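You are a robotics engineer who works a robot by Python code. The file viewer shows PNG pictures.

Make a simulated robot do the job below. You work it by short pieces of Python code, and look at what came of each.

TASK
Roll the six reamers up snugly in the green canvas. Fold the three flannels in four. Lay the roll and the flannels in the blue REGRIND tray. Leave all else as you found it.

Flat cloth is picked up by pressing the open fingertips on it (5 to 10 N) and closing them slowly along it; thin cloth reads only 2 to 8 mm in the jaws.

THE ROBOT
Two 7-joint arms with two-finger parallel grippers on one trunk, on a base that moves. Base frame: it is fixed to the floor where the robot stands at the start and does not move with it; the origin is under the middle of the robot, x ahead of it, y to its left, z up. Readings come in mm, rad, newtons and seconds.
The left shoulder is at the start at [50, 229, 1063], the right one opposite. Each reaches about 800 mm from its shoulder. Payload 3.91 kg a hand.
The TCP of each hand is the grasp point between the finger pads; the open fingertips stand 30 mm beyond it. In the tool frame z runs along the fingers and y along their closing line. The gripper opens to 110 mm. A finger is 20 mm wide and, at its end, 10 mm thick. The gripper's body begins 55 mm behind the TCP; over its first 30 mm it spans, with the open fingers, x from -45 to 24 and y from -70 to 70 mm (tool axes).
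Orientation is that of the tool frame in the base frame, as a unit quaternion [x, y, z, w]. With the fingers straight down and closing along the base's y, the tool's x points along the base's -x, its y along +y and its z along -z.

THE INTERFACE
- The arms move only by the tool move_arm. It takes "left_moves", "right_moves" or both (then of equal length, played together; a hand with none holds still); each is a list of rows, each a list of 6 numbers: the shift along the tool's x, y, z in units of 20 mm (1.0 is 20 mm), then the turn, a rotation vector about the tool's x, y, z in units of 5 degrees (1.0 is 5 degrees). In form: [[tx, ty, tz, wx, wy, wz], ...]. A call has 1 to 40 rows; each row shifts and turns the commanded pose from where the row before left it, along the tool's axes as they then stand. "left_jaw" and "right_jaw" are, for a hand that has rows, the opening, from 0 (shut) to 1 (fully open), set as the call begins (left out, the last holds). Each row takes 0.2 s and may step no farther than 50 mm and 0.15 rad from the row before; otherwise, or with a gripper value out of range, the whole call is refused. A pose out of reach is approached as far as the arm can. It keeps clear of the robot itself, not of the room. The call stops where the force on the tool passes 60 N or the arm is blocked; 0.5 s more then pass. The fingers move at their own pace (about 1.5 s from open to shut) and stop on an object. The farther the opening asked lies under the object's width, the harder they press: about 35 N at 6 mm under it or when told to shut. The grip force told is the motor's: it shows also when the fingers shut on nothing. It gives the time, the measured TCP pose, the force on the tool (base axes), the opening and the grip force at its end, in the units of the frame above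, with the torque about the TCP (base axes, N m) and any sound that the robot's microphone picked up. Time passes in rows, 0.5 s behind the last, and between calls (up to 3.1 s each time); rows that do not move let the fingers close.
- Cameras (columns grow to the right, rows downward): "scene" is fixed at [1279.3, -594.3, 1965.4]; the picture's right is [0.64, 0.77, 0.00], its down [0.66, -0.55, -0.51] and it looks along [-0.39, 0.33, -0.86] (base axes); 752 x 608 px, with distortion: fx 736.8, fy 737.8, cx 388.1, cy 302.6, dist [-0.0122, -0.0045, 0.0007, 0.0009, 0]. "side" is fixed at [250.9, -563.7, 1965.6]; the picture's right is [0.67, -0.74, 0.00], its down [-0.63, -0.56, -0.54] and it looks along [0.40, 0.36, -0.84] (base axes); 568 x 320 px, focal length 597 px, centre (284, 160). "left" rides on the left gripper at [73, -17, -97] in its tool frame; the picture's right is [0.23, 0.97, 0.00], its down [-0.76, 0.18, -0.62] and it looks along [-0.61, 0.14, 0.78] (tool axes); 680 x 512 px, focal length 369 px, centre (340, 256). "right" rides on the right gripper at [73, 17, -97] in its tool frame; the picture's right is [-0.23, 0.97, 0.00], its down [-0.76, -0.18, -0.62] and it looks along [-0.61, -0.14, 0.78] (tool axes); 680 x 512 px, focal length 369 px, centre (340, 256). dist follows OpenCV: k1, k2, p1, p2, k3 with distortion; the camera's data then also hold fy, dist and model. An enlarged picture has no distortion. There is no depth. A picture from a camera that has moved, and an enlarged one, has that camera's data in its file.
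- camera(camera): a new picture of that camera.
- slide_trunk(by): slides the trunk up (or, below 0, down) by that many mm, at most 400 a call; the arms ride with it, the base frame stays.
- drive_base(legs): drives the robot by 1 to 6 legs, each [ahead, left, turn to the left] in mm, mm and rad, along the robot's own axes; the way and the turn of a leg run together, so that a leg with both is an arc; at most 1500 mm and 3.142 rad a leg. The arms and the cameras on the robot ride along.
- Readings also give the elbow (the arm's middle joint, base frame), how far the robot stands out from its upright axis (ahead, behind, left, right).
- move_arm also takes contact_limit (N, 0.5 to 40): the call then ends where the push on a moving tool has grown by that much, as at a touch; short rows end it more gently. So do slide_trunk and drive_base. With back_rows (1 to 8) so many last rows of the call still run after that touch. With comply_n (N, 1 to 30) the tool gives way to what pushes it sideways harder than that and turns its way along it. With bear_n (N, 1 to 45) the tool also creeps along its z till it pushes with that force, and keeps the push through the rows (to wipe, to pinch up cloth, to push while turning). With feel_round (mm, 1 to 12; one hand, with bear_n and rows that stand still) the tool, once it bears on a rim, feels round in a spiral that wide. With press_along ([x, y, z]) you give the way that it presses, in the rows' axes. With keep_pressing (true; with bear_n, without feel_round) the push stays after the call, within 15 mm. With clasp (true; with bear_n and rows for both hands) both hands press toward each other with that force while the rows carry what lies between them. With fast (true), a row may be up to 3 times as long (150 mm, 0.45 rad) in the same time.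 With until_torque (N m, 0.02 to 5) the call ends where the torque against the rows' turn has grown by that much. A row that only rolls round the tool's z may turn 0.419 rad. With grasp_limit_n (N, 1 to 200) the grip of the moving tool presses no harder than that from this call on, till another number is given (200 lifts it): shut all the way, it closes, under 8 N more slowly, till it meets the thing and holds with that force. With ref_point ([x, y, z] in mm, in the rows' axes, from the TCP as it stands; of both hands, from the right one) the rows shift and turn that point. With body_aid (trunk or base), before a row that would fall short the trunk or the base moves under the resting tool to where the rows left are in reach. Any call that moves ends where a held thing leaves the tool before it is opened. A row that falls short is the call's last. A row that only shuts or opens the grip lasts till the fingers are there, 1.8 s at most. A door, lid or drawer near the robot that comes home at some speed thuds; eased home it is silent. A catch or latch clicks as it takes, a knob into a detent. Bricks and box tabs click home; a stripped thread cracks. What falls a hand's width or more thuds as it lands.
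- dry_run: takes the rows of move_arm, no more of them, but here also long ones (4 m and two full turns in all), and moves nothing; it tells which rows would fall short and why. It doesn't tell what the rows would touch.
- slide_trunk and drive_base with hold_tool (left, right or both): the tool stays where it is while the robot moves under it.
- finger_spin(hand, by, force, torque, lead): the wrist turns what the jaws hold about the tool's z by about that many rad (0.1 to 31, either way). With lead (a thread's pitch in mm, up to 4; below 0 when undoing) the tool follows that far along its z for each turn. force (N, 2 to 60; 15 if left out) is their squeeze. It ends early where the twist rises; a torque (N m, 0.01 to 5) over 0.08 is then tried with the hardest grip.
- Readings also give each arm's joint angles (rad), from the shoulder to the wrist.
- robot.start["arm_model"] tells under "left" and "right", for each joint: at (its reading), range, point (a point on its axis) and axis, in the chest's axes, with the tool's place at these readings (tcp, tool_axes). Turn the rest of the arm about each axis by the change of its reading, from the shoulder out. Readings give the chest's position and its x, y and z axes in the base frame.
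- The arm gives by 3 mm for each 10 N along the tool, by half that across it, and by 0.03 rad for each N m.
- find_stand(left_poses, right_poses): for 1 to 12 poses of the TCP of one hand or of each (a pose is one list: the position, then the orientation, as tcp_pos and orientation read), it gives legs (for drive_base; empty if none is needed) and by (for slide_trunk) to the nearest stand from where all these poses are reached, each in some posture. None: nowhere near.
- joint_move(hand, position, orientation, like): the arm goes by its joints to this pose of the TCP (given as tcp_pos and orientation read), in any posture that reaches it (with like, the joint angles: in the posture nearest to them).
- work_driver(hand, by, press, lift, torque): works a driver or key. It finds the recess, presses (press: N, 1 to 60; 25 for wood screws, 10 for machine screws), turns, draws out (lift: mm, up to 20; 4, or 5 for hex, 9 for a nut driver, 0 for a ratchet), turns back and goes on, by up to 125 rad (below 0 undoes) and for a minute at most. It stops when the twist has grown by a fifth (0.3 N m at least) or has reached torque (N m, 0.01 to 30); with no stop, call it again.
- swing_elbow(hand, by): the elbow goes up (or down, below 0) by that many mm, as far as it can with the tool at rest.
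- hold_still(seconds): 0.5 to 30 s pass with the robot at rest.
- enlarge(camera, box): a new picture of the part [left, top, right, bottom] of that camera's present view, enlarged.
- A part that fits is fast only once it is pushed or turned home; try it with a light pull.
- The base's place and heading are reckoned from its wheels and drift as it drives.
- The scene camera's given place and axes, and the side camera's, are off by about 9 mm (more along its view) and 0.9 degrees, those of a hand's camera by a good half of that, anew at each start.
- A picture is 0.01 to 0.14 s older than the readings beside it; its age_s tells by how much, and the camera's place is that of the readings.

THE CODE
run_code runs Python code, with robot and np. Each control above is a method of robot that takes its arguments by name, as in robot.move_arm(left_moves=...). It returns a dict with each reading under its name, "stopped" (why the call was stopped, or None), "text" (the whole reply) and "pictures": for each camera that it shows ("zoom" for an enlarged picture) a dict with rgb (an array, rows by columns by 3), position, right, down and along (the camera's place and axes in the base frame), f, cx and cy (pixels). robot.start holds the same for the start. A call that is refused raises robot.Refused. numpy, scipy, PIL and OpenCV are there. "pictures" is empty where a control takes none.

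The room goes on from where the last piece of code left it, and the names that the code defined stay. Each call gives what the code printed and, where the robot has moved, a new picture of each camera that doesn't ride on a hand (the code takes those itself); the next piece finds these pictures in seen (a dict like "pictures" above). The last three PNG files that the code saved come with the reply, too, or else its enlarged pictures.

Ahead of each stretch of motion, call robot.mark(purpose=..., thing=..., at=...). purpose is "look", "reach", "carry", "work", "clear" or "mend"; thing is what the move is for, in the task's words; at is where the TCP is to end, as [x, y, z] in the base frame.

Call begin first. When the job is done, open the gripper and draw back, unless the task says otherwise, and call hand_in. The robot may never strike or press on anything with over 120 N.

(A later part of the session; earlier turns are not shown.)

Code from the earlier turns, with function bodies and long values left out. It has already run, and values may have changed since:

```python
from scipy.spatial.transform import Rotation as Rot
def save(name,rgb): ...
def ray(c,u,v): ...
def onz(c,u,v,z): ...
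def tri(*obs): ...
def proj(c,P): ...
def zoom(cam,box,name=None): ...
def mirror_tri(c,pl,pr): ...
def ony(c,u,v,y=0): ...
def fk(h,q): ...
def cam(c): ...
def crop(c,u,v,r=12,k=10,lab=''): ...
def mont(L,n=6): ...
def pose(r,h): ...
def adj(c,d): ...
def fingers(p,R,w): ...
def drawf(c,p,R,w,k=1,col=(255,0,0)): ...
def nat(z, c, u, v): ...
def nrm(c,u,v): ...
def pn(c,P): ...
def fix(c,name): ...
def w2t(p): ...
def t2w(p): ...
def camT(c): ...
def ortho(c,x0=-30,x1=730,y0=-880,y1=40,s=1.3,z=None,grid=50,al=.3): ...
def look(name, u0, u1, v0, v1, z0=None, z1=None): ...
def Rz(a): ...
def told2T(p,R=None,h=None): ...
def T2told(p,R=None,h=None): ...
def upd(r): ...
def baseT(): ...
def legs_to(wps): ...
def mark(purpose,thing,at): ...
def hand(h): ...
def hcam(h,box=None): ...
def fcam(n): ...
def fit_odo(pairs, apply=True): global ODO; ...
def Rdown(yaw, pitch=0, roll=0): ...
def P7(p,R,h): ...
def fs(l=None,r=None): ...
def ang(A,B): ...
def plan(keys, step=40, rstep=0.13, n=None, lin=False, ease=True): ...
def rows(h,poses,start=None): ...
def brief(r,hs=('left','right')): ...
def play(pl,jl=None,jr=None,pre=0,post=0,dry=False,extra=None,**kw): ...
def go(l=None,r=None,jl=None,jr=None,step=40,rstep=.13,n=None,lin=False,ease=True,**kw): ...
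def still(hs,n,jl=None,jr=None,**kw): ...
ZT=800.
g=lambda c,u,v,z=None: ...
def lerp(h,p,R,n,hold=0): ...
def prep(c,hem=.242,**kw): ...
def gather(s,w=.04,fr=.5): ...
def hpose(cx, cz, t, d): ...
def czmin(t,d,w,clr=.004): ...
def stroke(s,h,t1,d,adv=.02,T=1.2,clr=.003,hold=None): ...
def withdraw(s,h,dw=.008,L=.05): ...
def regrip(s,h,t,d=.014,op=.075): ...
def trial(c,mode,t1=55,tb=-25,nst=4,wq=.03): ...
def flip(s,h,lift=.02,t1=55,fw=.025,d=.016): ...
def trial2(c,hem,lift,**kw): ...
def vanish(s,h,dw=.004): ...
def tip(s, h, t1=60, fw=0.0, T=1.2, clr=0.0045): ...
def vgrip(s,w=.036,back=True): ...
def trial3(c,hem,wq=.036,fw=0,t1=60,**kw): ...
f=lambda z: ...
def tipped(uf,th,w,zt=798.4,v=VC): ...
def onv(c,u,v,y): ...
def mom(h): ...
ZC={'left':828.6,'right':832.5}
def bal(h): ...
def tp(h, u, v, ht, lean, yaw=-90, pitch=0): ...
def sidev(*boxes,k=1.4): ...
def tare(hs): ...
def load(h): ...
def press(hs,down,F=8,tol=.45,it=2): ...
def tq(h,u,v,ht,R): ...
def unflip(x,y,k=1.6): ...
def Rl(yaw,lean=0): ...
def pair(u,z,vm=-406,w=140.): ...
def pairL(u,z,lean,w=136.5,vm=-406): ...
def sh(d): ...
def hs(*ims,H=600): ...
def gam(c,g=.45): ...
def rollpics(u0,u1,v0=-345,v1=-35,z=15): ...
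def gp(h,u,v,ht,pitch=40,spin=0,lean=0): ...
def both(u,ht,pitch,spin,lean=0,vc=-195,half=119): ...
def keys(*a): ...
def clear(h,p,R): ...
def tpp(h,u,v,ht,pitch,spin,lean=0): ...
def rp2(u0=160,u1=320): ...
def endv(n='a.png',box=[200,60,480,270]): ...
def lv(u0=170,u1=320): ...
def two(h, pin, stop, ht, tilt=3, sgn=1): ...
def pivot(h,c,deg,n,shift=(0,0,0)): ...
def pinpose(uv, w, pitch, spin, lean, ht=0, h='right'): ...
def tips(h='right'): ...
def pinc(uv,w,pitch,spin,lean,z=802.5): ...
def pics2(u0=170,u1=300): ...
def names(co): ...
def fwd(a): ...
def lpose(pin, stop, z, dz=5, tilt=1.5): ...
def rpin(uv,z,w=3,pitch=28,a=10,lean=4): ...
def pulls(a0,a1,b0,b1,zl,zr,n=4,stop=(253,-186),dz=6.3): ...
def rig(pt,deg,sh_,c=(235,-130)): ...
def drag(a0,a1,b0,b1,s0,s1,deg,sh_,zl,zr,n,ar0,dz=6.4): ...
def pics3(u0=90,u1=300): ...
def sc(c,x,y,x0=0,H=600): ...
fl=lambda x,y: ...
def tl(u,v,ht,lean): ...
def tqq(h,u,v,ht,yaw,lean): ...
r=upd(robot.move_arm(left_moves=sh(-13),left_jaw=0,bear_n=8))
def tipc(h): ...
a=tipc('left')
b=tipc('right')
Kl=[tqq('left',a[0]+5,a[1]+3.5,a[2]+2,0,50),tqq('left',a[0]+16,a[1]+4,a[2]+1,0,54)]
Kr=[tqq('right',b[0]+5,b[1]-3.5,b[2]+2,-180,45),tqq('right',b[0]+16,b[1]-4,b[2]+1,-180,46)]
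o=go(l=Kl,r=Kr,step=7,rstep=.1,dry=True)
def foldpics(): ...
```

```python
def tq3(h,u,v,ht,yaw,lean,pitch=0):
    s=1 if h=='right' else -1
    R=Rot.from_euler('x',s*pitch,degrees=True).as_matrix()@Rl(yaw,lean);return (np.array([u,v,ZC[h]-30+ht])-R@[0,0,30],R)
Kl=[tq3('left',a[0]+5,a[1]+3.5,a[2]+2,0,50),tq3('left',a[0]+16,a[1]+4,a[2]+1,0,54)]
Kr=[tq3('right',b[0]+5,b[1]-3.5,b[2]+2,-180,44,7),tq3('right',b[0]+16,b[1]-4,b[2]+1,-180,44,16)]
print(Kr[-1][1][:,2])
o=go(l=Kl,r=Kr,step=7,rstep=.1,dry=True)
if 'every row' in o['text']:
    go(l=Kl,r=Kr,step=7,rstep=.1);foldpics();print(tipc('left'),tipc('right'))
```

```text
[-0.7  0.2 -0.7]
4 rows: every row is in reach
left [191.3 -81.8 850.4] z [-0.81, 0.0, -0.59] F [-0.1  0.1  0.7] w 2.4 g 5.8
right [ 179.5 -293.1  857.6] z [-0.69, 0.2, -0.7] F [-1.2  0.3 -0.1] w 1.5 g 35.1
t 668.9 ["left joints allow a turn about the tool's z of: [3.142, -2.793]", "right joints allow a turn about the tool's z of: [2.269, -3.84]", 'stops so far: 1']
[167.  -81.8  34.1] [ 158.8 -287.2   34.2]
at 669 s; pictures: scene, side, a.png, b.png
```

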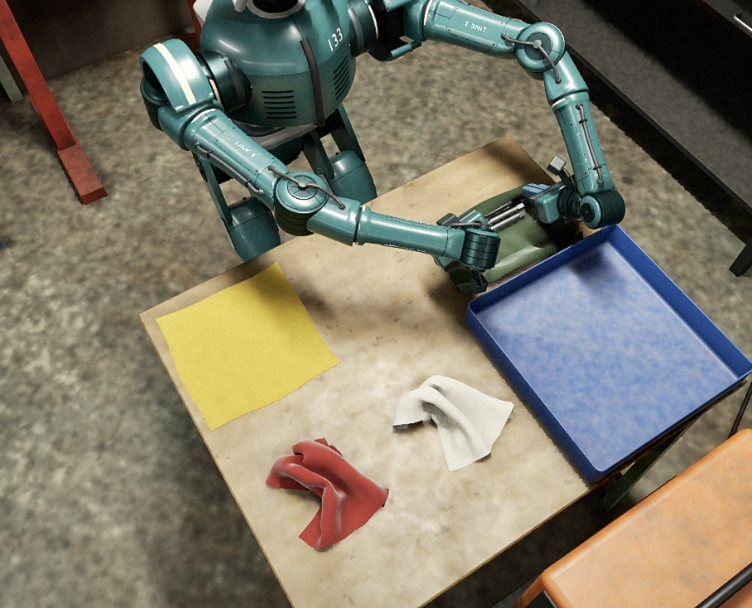

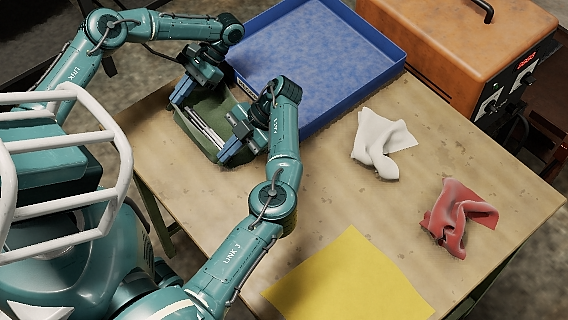

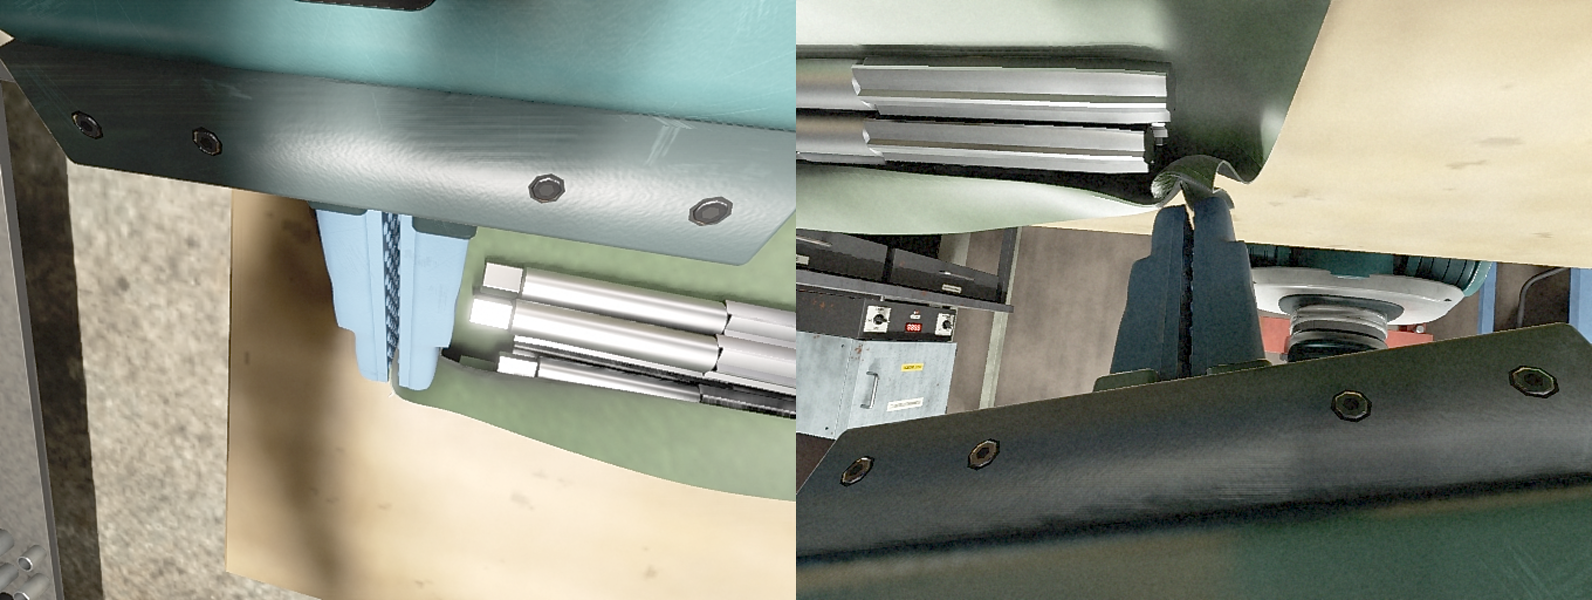

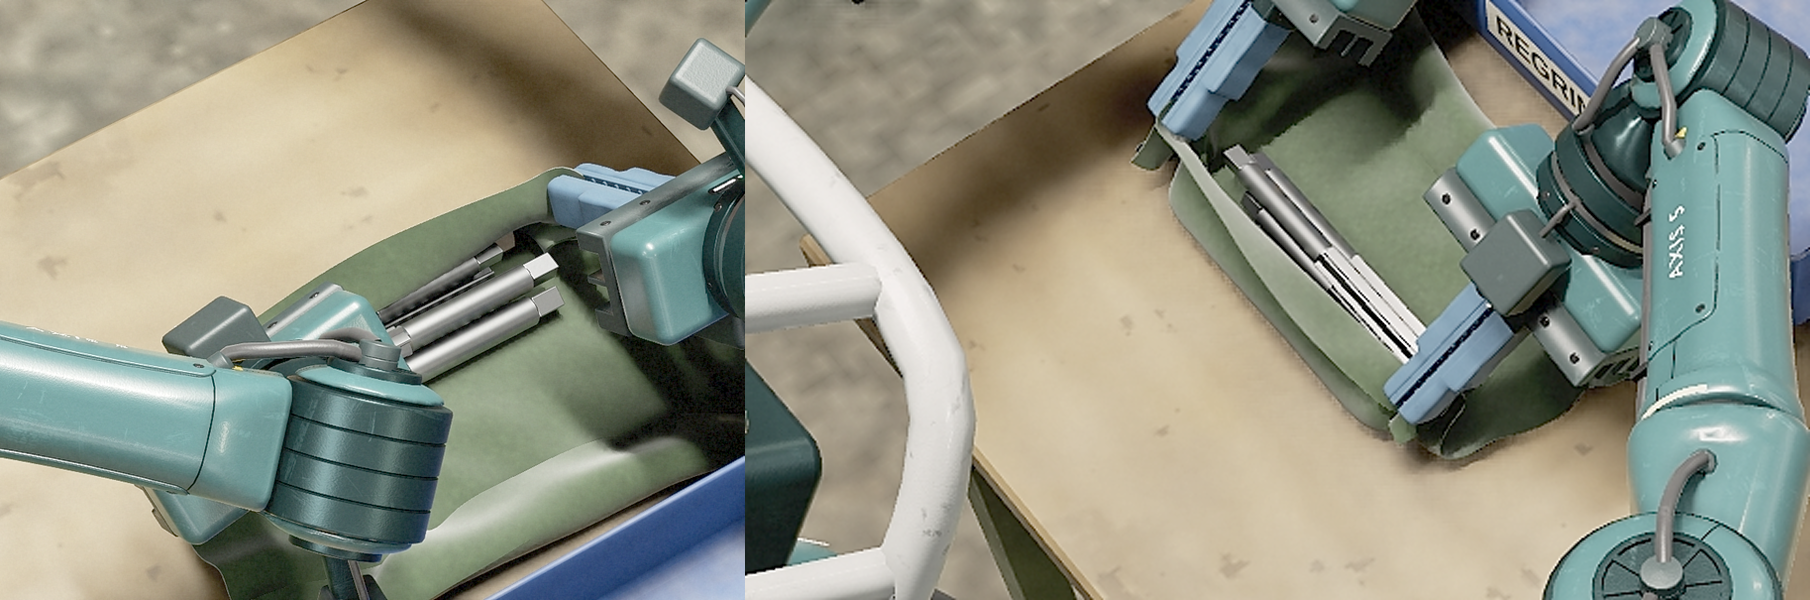

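```python
a=tipc('left');b=tipc('right')
Kl=[tq3('left',a[0]+3,a[1]+2.5,a[2]+1,0,55),tq3('left',a[0]+9,a[1]+3,a[2]+1,0,57)]
Kr=[tq3('right',b[0]+3,b[1]-2.5,b[2]+1,-180,44,19),tq3('right',b[0]+10,b[1]-3,b[2]+1,-180,45,24)]
o=go(l=Kl,r=Kr,step=6,rstep=.1,dry=True)
if 'every row' in o['text']:
    go(l=Kl,r=Kr,step=6,rstep=.1);foldpics();print(tipc('left'),tipc('right'))
```

```text
3 rows: left hand would fall short: row 3 (row 3: joint 3, 6 at its end (1 is at the shoulder); short by 5.0 mm and 0.017 rad; another posture of the arm reaches the last pose; with body_aid the robot looks for a place from which the rows are in reach)
at 669 s; pictures: scene, side
```

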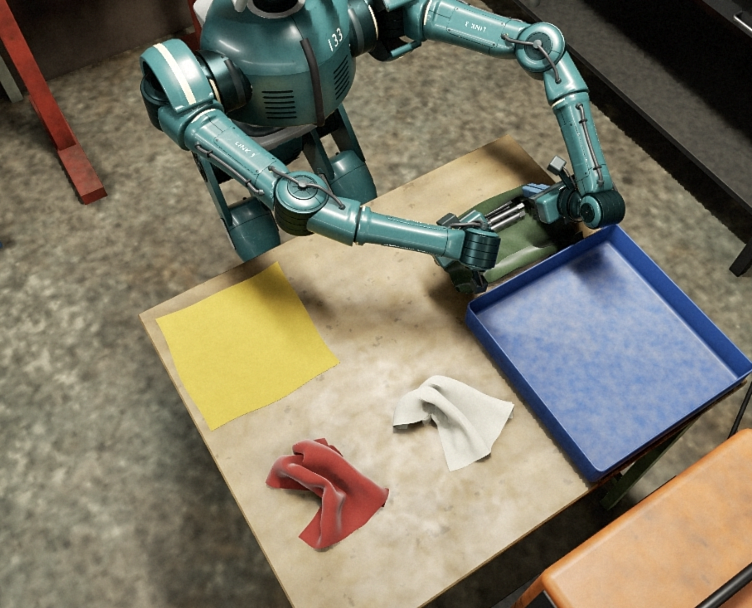

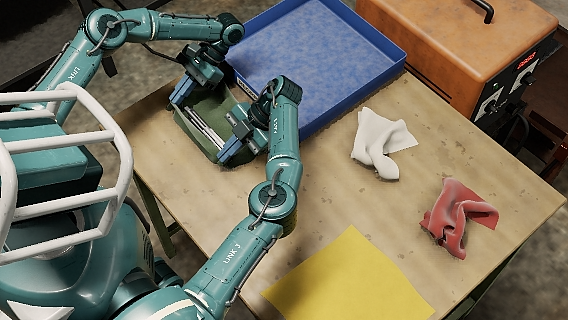

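```python
Kl=[tq3('left',a[0]+3,a[1]+2.5,a[2]+1,0,53.5),tq3('left',a[0]+9,a[1]+3,a[2]+1,0,53)]
o=go(l=Kl,r=Kr,step=6,rstep=.1,dry=True)
if 'every row' in o['text']:
    go(l=Kl,r=Kr,step=6,rstep=.1);foldpics();print(tipc('left'),tipc('right'))
```

```text
3 rows: every row is in reach
left [199.4 -78.8 852.1] z [-0.8, 0.0, -0.6] F [-0.1 -0.4  0.5] w 2.4 g 6.4
right [ 190.3 -298.4  858.5] z [-0.69, 0.29, -0.66] F [-3.8 -0.1  4.9] w 1.2 g 35.1
t 670.3 ["left joints allow a turn about the tool's z of: [3.142, -2.793]", "right joints allow a turn about the tool's z of: [2.443, -3.665]", 'stops so far: 1']
[175.4 -78.8  35.5] [ 169.4 -289.8   36.2]
at 670 s; pictures: scene, side, a.png, b.png
```

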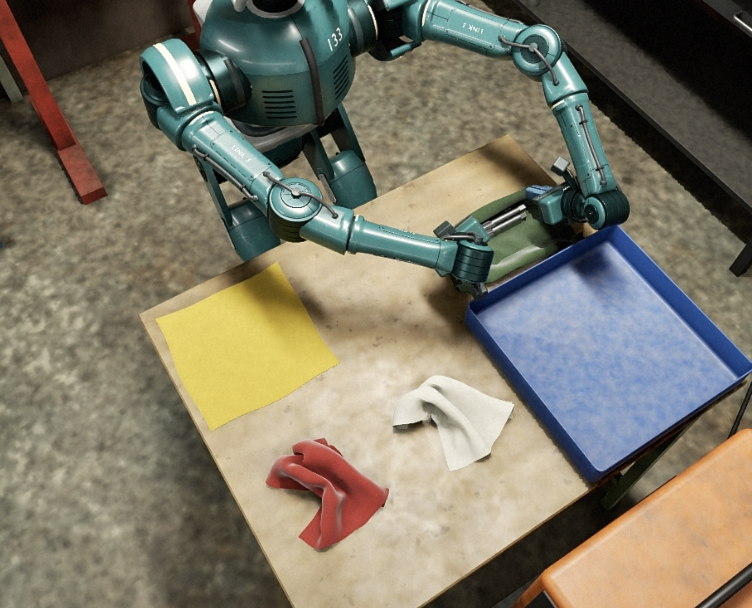

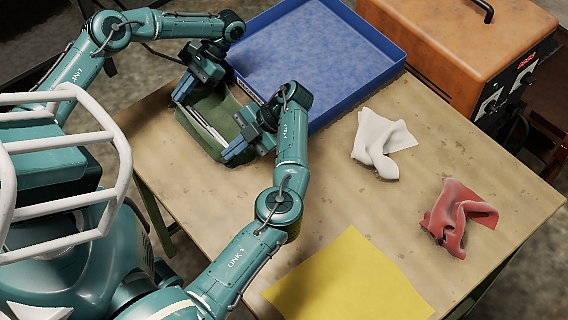

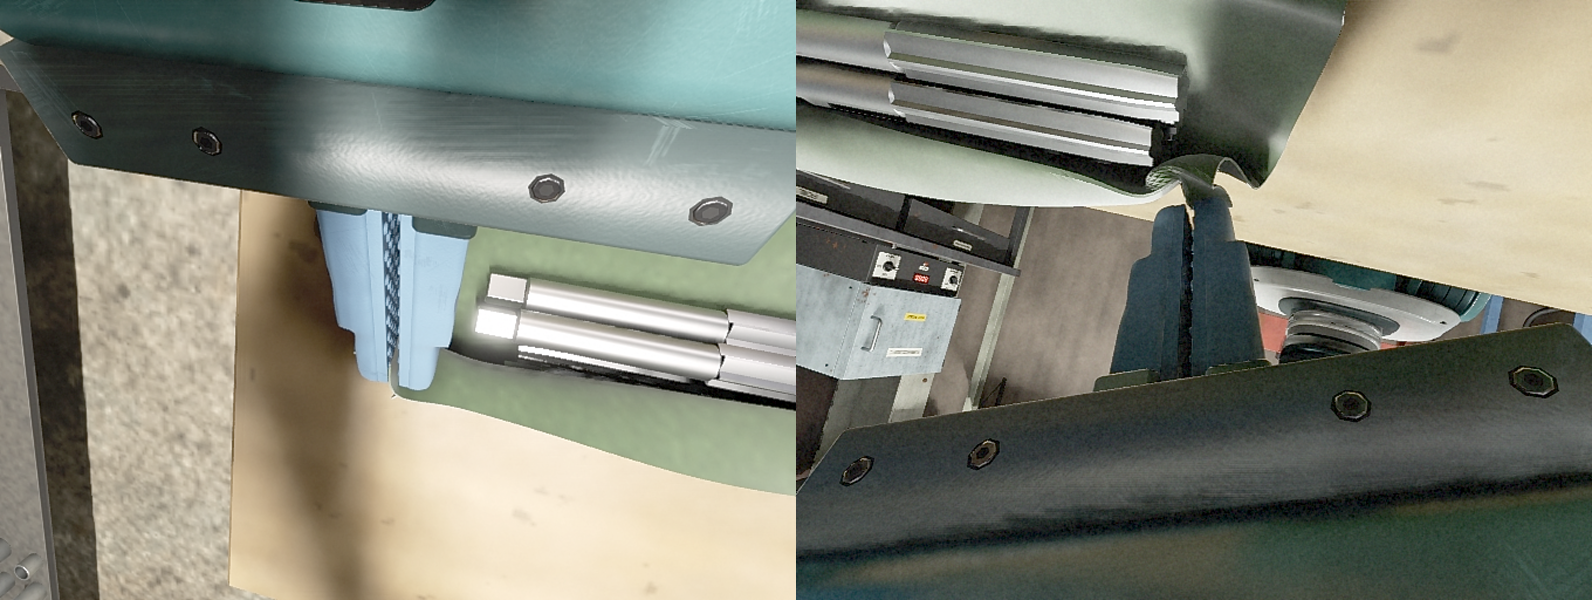

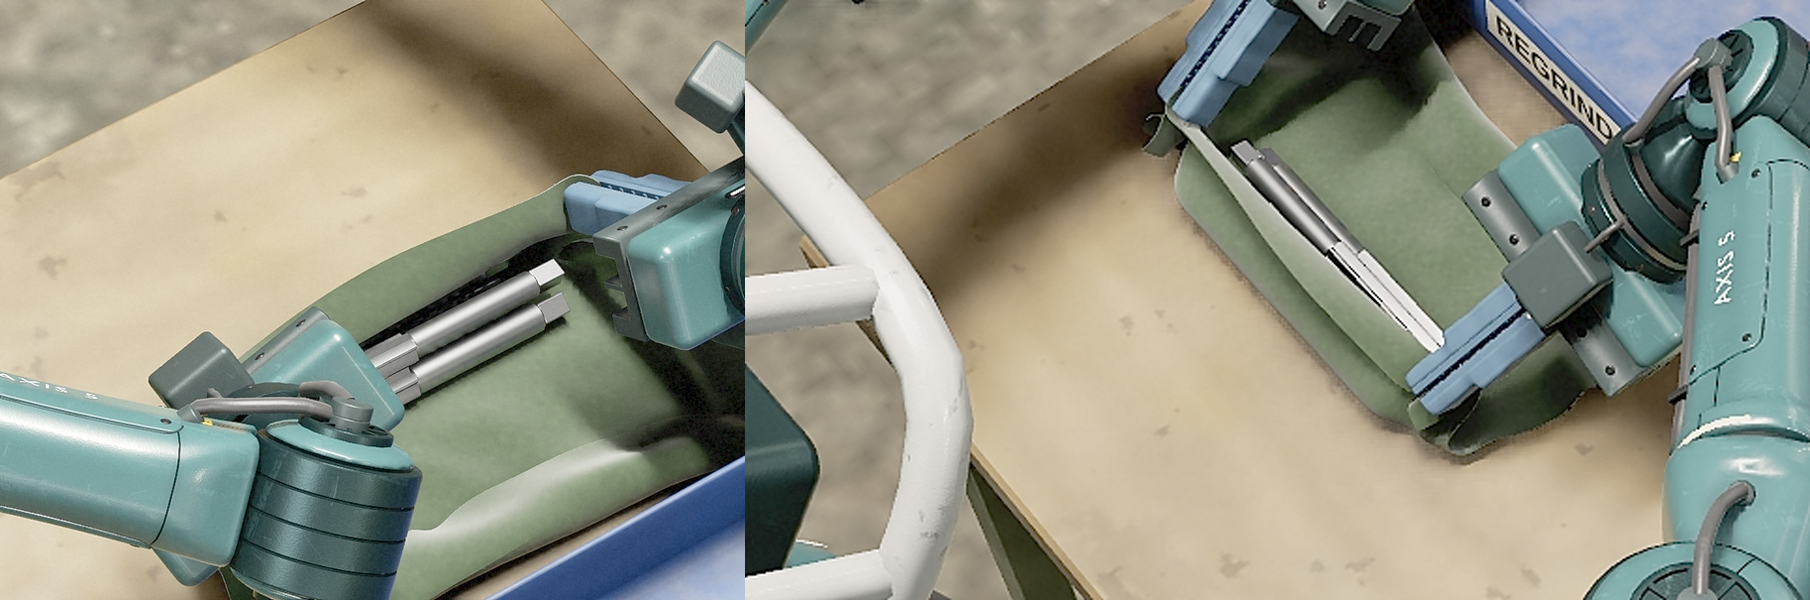

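```python
a=tipc('left');b=tipc('right')
play({'right':[tq3('right',b[0],b[1],b[2]+1,-180,41,21),tq3('right',b[0],b[1],b[2]+1,-180,40,20)]})
pL,RL=hand('left');pr,Rr=hand('right')
Kl=[(pL-RL[:,2]*20+[0,6,3],RL),tq3('left',200,-66,70,0,30)]
Kr=[(pr-Rr[:,2]*14+[-4,-4,10],Rr),tq3('right',190,-305,72,-180,20,10)]
mark('clear','green canvas',Kl[-1][0])
go(l=Kl,r=Kr,step=16,rstep=.12,jl=26,jr=26,pre=2)
save('a.png',hs(gam(hcam('left'),.6)[::-1,::-1],gam(hcam('right'),.6)))
save('b.png',hs(gam(look('scene',100,360,-370,-20),.6),gam(look('side',100,360,-370,-20),.6)))
```

```text
right [ 188.8 -299.1  859. ] z [-0.66, 0.27, -0.7] F [-0.5  0.1  0. ] w 1.2 g 35.1
t 671.2 ["right joints allow a turn about the tool's z of: [2.443, -3.84]", 'stops so far: 1']
left [210.7 -75.2 861.7] z [-0.8, -0.0, -0.61] F [0.5 0.1 0.5] w 26.4 g 0.0
right [ 194.4 -306.4  880.4] z [-0.65, 0.26, -0.71] F [ 0.  -0.2  0.2] w 26.4 g 0.1
t 672.9 ['left hand out of reach, approached as far as the arm can: row 4 (row 4: joint 3, 6 at its end (1 is at the shoulder); short by 8.0 mm and 0.0 rad)', "left joints allow a turn about the tool's z of: [2.967, -2.793]", "right joints allow a turn about the tool's z of: [2.443, -3.84]", 'stops so far: 1']
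at 673 s; pictures: scene, side, a.png, b.png
```

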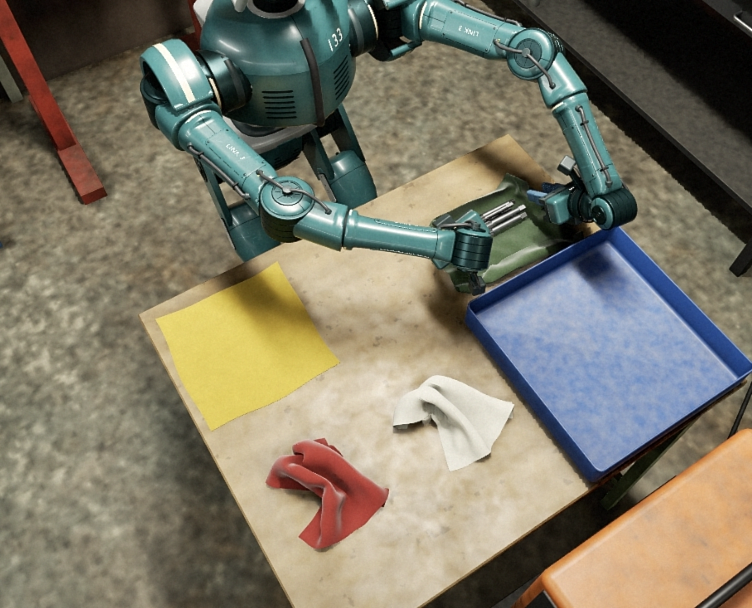

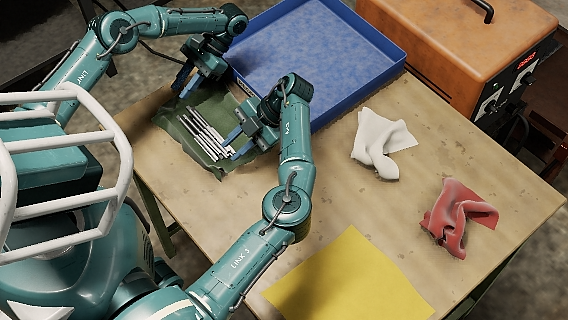

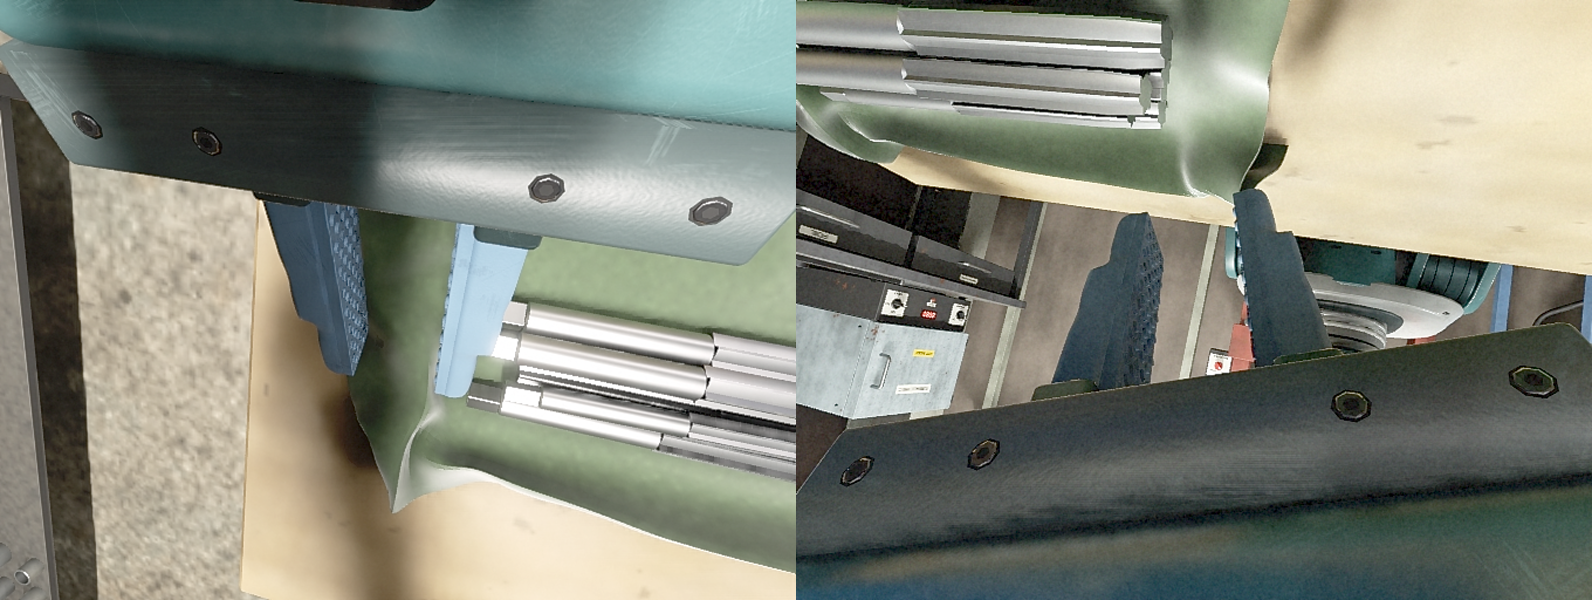

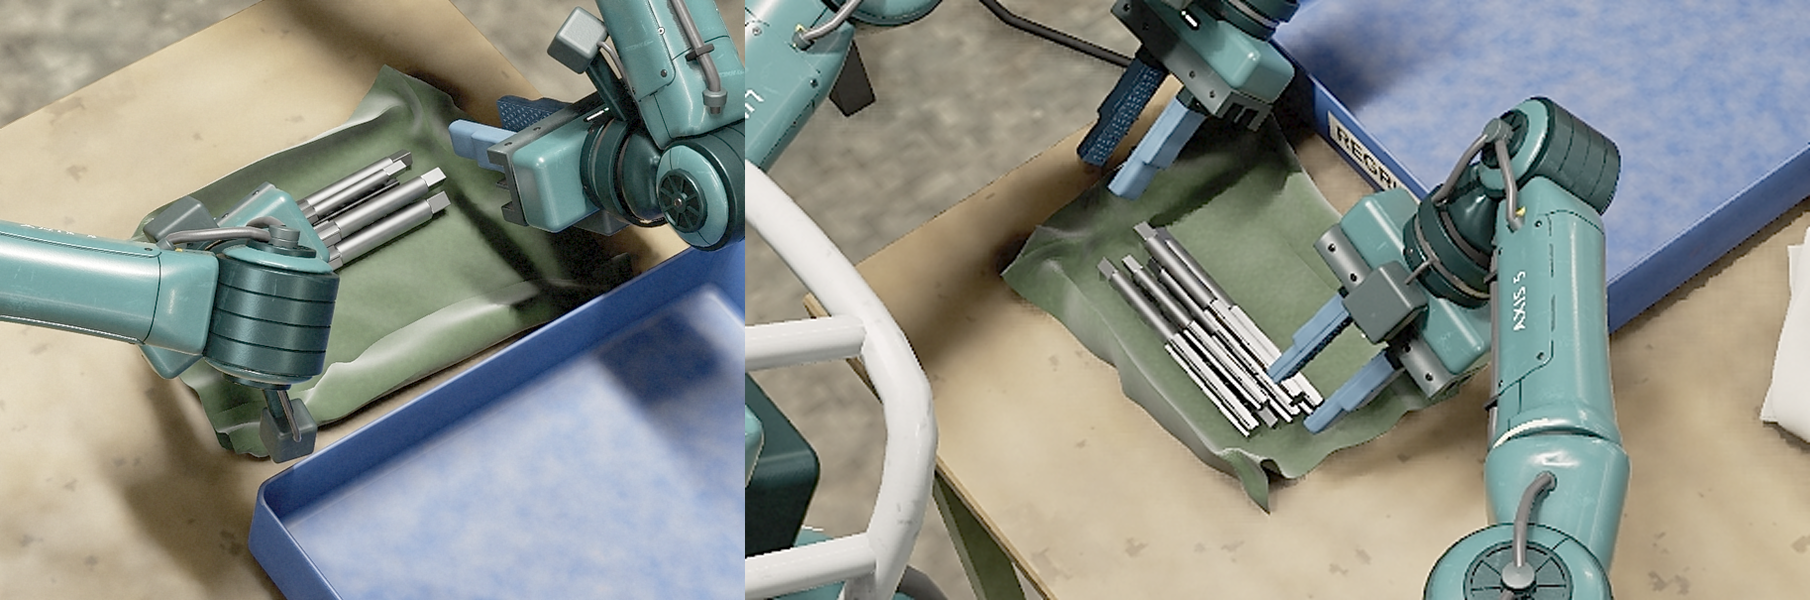

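```python
Kl=[tq3('left',175,-85,62,0,28),tq3('left',125,-135,60,0,5),tq3('left',95,-168,45,0,-7)]
Kr=[tq3('right',165,-300,70,-165,18,15),tq3('right',160,-265,62,-125,0,32),tpp('right',160,-215,45,48,0)]
print(Kr[-1][1].round(2))
o=go(l=Kl,r=Kr,step=30,rstep=.145,dry=True)
Kl2=Kl+[tq3('left',97,-168,0,0,-7),tq3('left',55,-168,0,0,-3)];Kr2=Kr+[tpp('right',158,-200,10,48,0)]*2
o2=go(l=Kl2,r=Kr2,step=40,rstep=.2,dry=True)
```

```text
[[-0.   1.  -0. ]
 [ 0.7  0.   0.7]
 [ 0.7  0.  -0.7]]
16 rows: every row is in reach
18 rows: every row is in reach
at 673 s; pictures: scene, side
```

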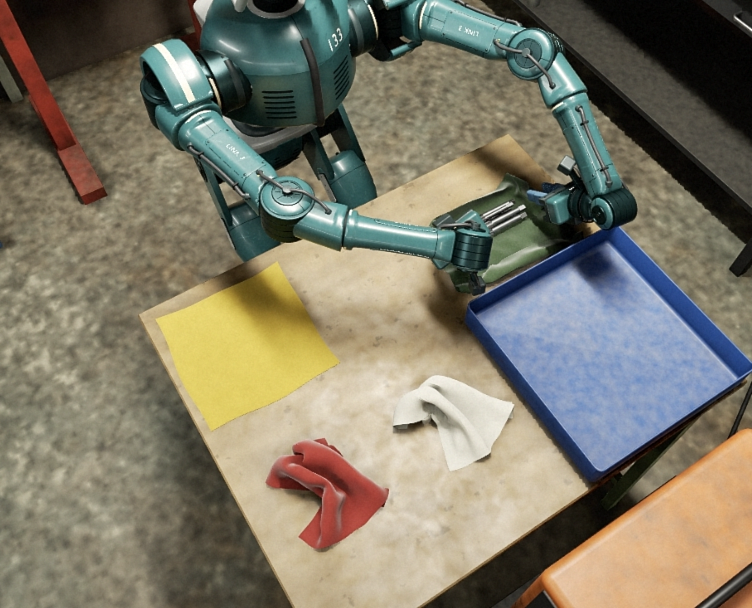

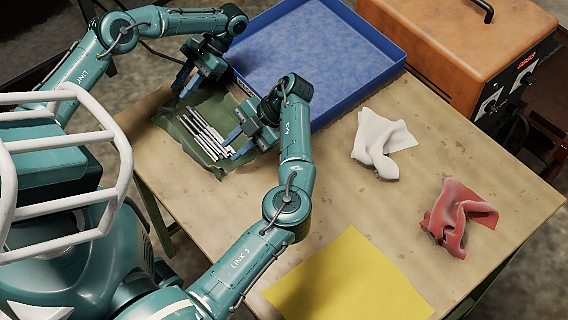

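```python
mark('mend','green canvas: lengthen the inner flap',Kl[-1][0])
go(l=Kl,r=Kr,step=30,rstep=.145,jl=96,jr=72)
cl=hcam('left');cr=hcam('right');c1=look('scene',60,320,-340,-20)
save('a.png',hs(gam(cl,.6)[::-1,::-1],gam(cr,.6)))
save('b.png',hs(gam({'rgb':ortho(cl,50,220,-290,-50,3.5,ZT-1,10,.12)},.8),gam({'rgb':ortho(cr,50,220,-320,-120,3.5,ZT+10,10,.12)},.8)))
save('c.png',gam({'rgb':ortho(c1,60,320,-345,-15,3.2,ZT+6,10,.12)},.7))
```

```text
left [  91.5 -167.7  873.4] z [0.12, -0.0, -0.99] F [0.8 0.1 0.5] w 96.0 g 0.0
right [ 159.7 -236.4  867.5] z [-0.0, 0.74, -0.67] F [-0.3  0.2  0.5] w 72.3 g 0.0
t 676.7 ["left joints allow a turn about the tool's z of: [4.189, -1.745]", "right joints allow a turn about the tool's z of: [3.142, -2.793]", 'stops so far: 1']
at 677 s; pictures: scene, side, a.png, b.png, c.png
```

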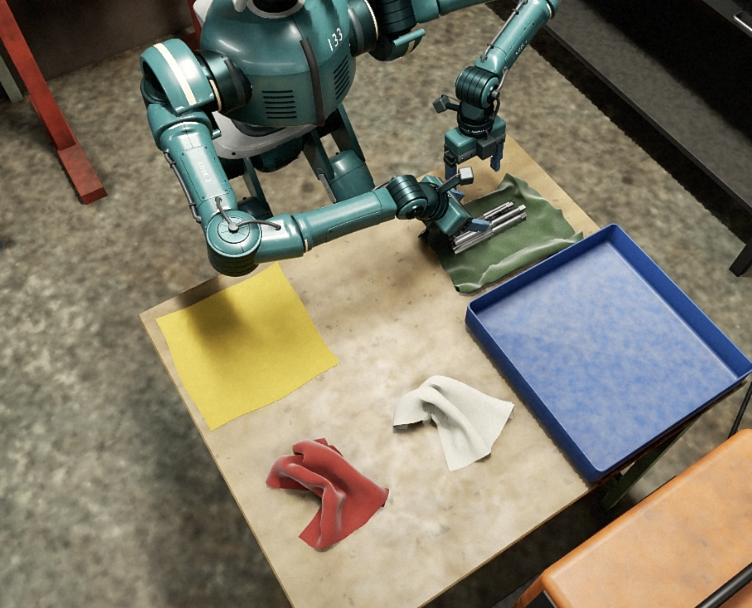

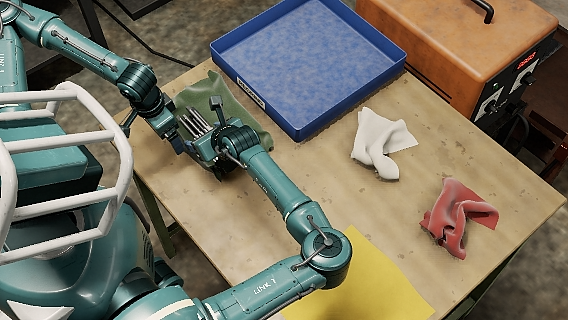

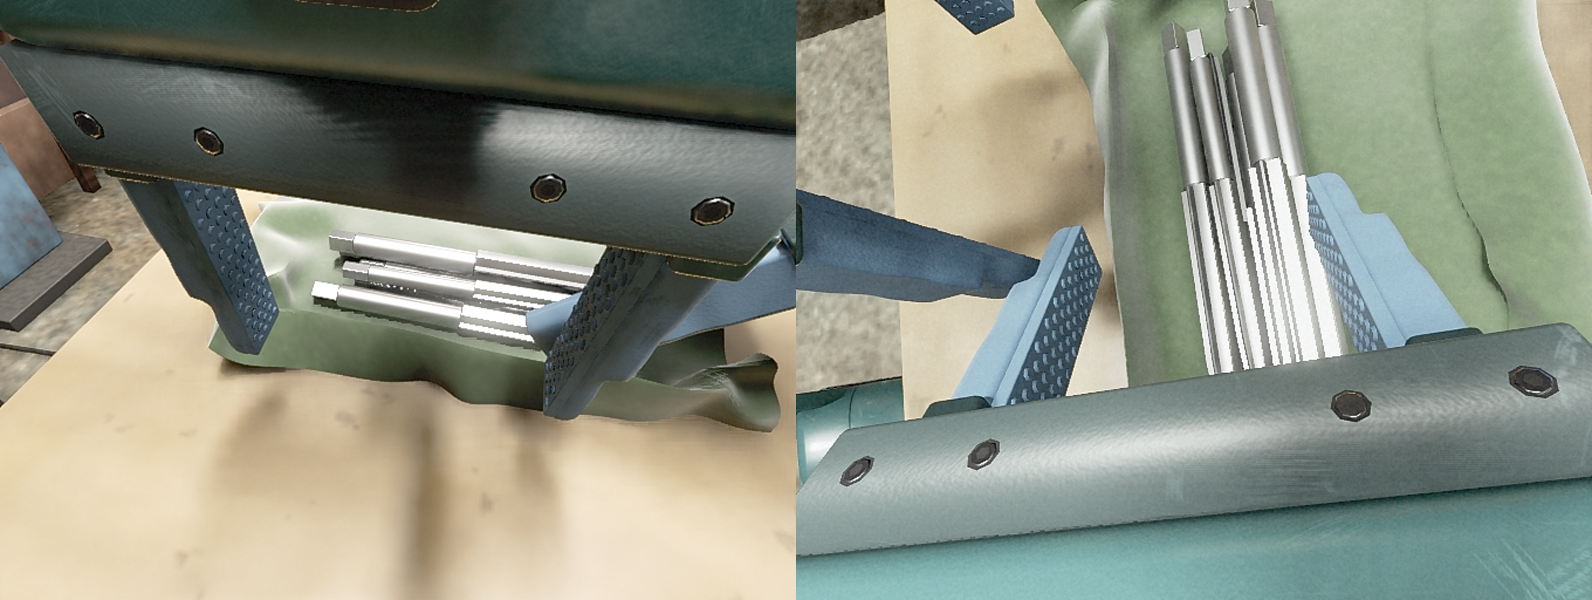

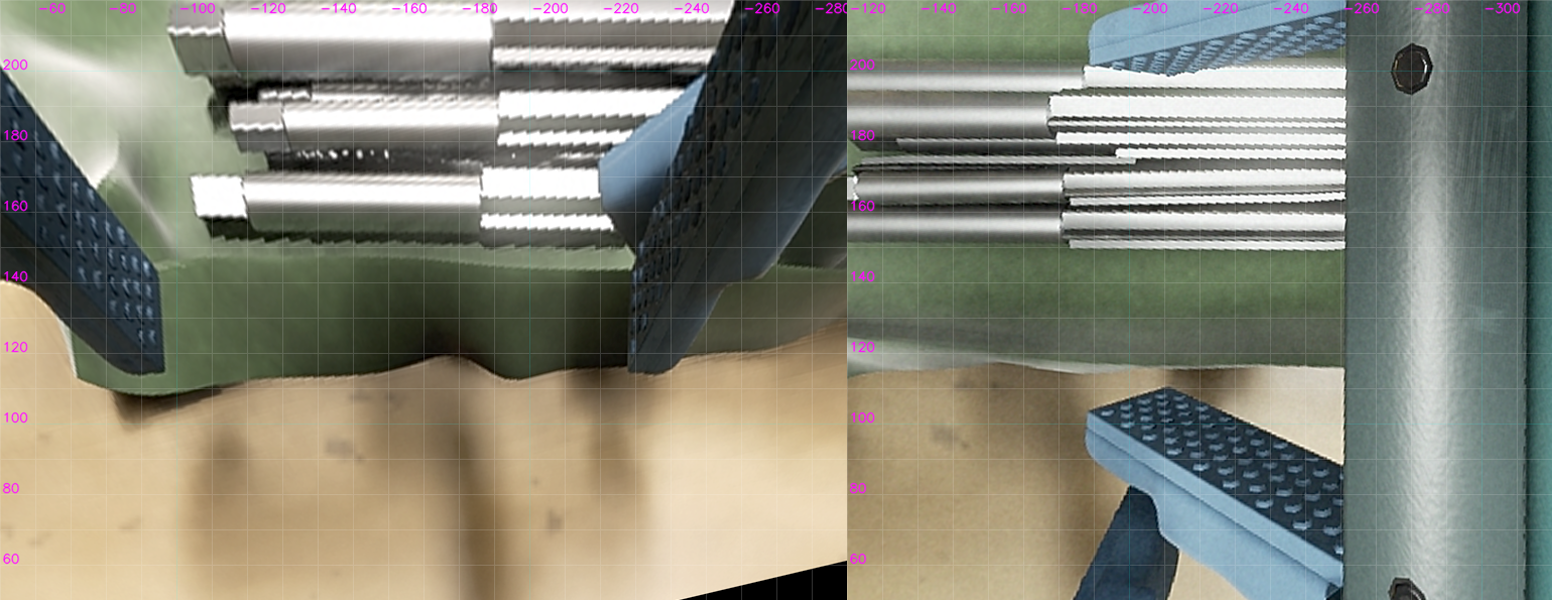

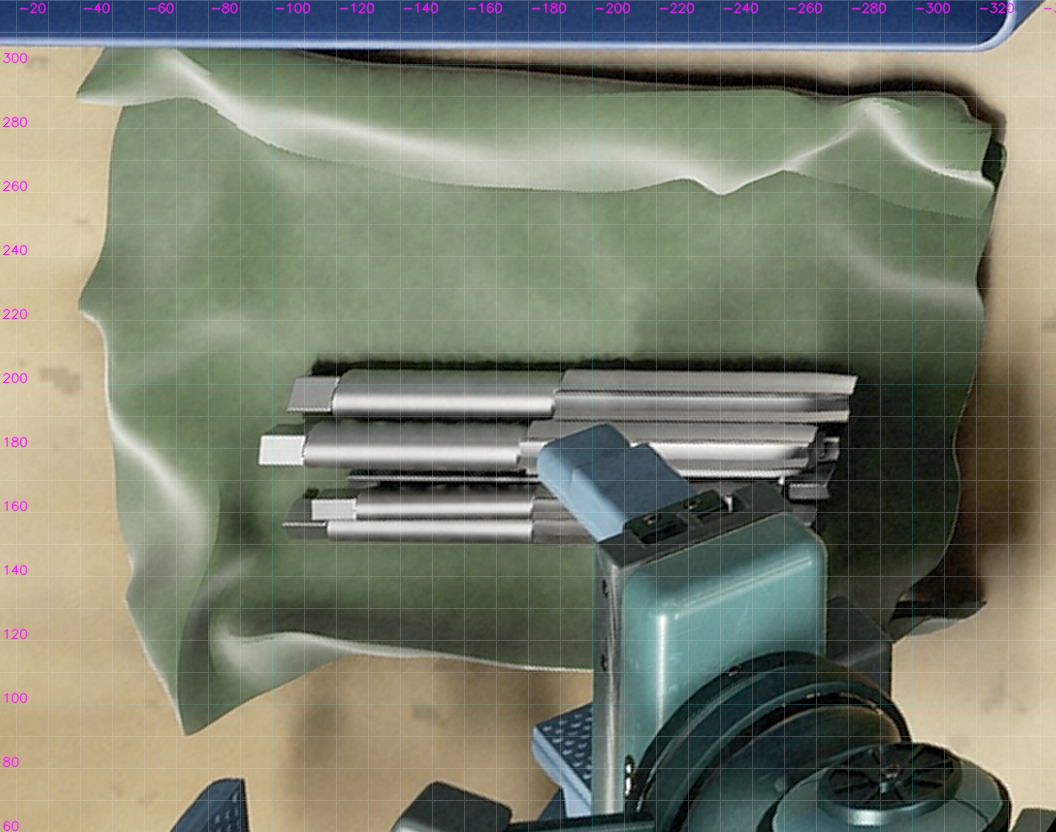

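```python
zl1=hcam('left',[440,150,600,290]);zl2=hcam('left',[0,110,170,250])
s1=look('scene',80,170,-120,-30);s2=look('scene',90,170,-340,-260)
d1=look('side',80,170,-120,-30);d2=look('side',90,170,-340,-260)
save('a.png',hs(gam(zl1,.6)[::-1,::-1],gam(zl2,.6)[::-1,::-1]))
save('b.png',hs(gam(s1,.6),gam(s2,.5)))
save('c.png',hs(gam(d1,.6),gam(d2,.6)))
```

```text
at 677 s; pictures: a.png, b.png
```

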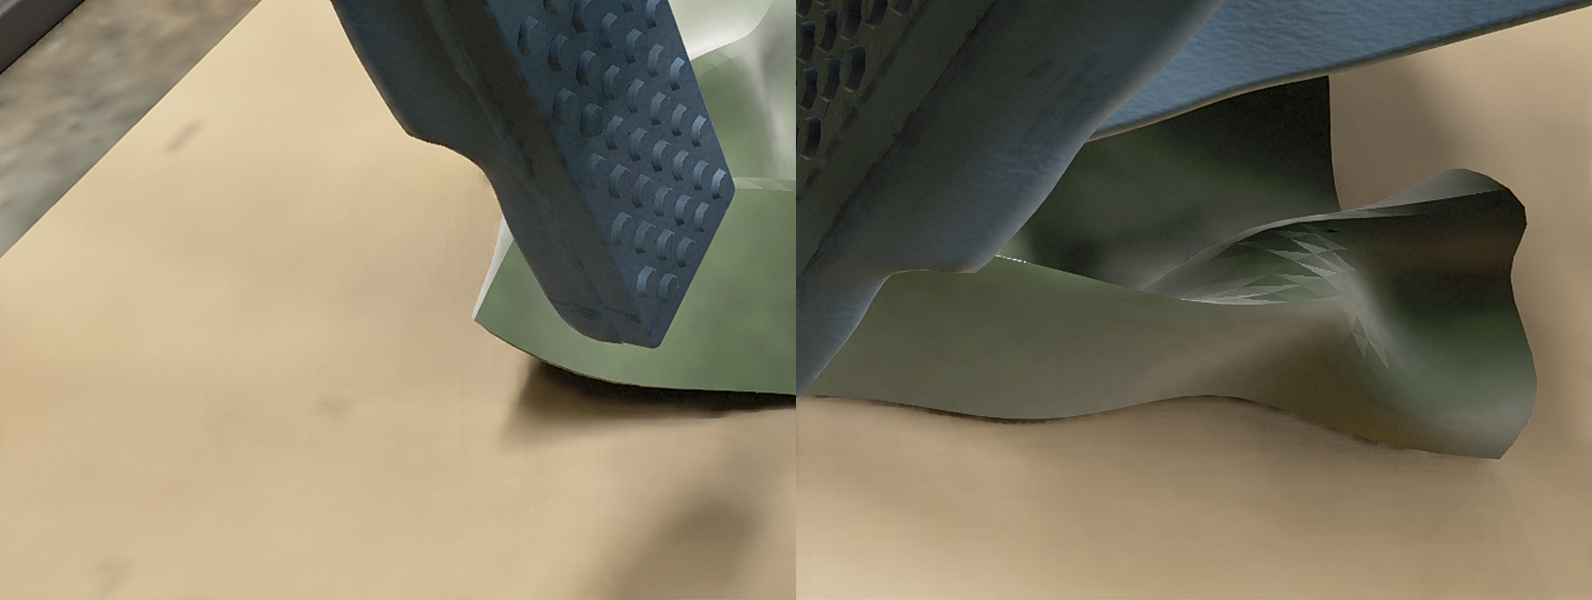

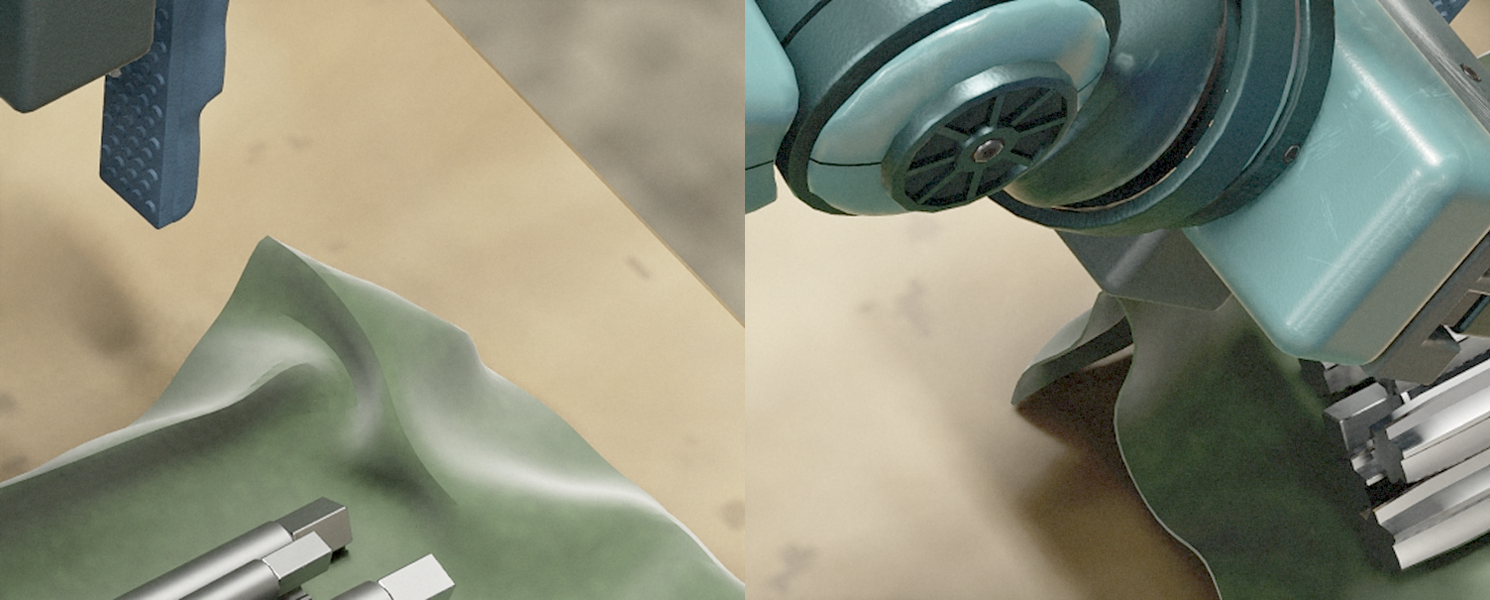

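```python
def flp(c,x,y,x0=0,H=600):
    H_,W_=c['rgb'].shape[:2];k=H_/H;return (c,W_-1-(x-x0)*k,H_-1-y*k)
print('L tip',tri(flp(zl1,474,319),sc(s1,267,236)))
print('R tip',tri(flp(zl2,1500,458,796),sc(s2,1012,405,745)))
print('R top',tri(flp(zl2,1465,170,796),sc(s2,1103,293,745)))
for x,y in((1535,385),(1525,210),(1210,396),(1030,420)): print(onz(*flp(zl2,x,y,796),ZT))
save('c.png',hs(gam(d1,.6),gam(d2,.6)))
```

```text
L tip (array([ 99.4, -84.5, 820.2]), [1.7, 1.7])
R tip (array([ 128.3, -320.9,  800. ]), [0.1, 0.1])
R top (array([ 137.6, -304.6,  833.2]), [3.1, 3.1])
[ 139.9 -328.8  800. ]
[ 168.7 -338.   800. ]
[ 128.9 -290.1  800. ]
[ 120.4 -268.7  800. ]
at 677 s; pictures: none, as the robot has not moved
```

```python
print(d1['rgb'].shape,d2['rgb'].shape)
save('d.png',hs(gam(d1,.6),gam(d2,.6),H=400))
```

```text
(320, 568, 3) (320, 568, 3)
at 677 s; pictures: d.png
```

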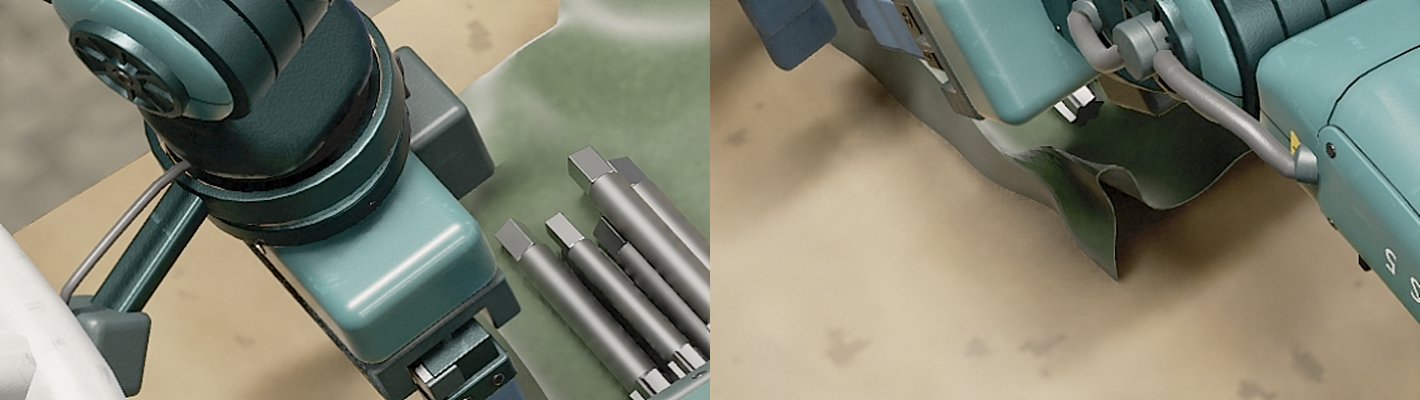

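```python
Kl=[tq3('left',92,-120,48,0,-4),tq3('left',100,-86,36,0,0),tq3('left',102,-84,26,0,0)]
Kr=[tpp('right',150,-270,62,44,0),tpp('right',130,-322,48,38,0),tpp('right',127,-324,30,35,0)]
o=go(l=Kl,r=Kr,step=30,dry=True)
if 'every row' in o['text']:
    mark('reach','green canvas: near corners',Kl[-1][0])
    go(l=Kl,r=Kr,step=30,jl=46,jr=24)
    zl=hcam('left',[220,60,460,250]);zr=hcam('right',[220,40,460,230])
    save('a.png',hs(gam(zl,.6)[::-1,::-1],gam(zr,.6)))
    s1=look('scene',80,170,-120,-30);s2=look('scene',90,170,-340,-260)
    save('b.png',hs(gam(s1,.6),gam(s2,.5)))
```

```text
6 rows: every row is in reach
left [101.4 -83.6 854.3] z [0.0, 0.0, -1.0] F [0.5 0.3 0.5] w 46.5 g 0.0
right [ 127.2 -341.9  856.2] z [-0.0, 0.58, -0.82] F [-0.3  0.1  0.5] w 23.7 g 0.1
t 678.4 ["left joints allow a turn about the tool's z of: [3.84, -2.094]", "right joints allow a turn about the tool's z of: [2.967, -2.967]", 'stops so far: 1']
at 678 s; pictures: scene, side, a.png, b.png
```

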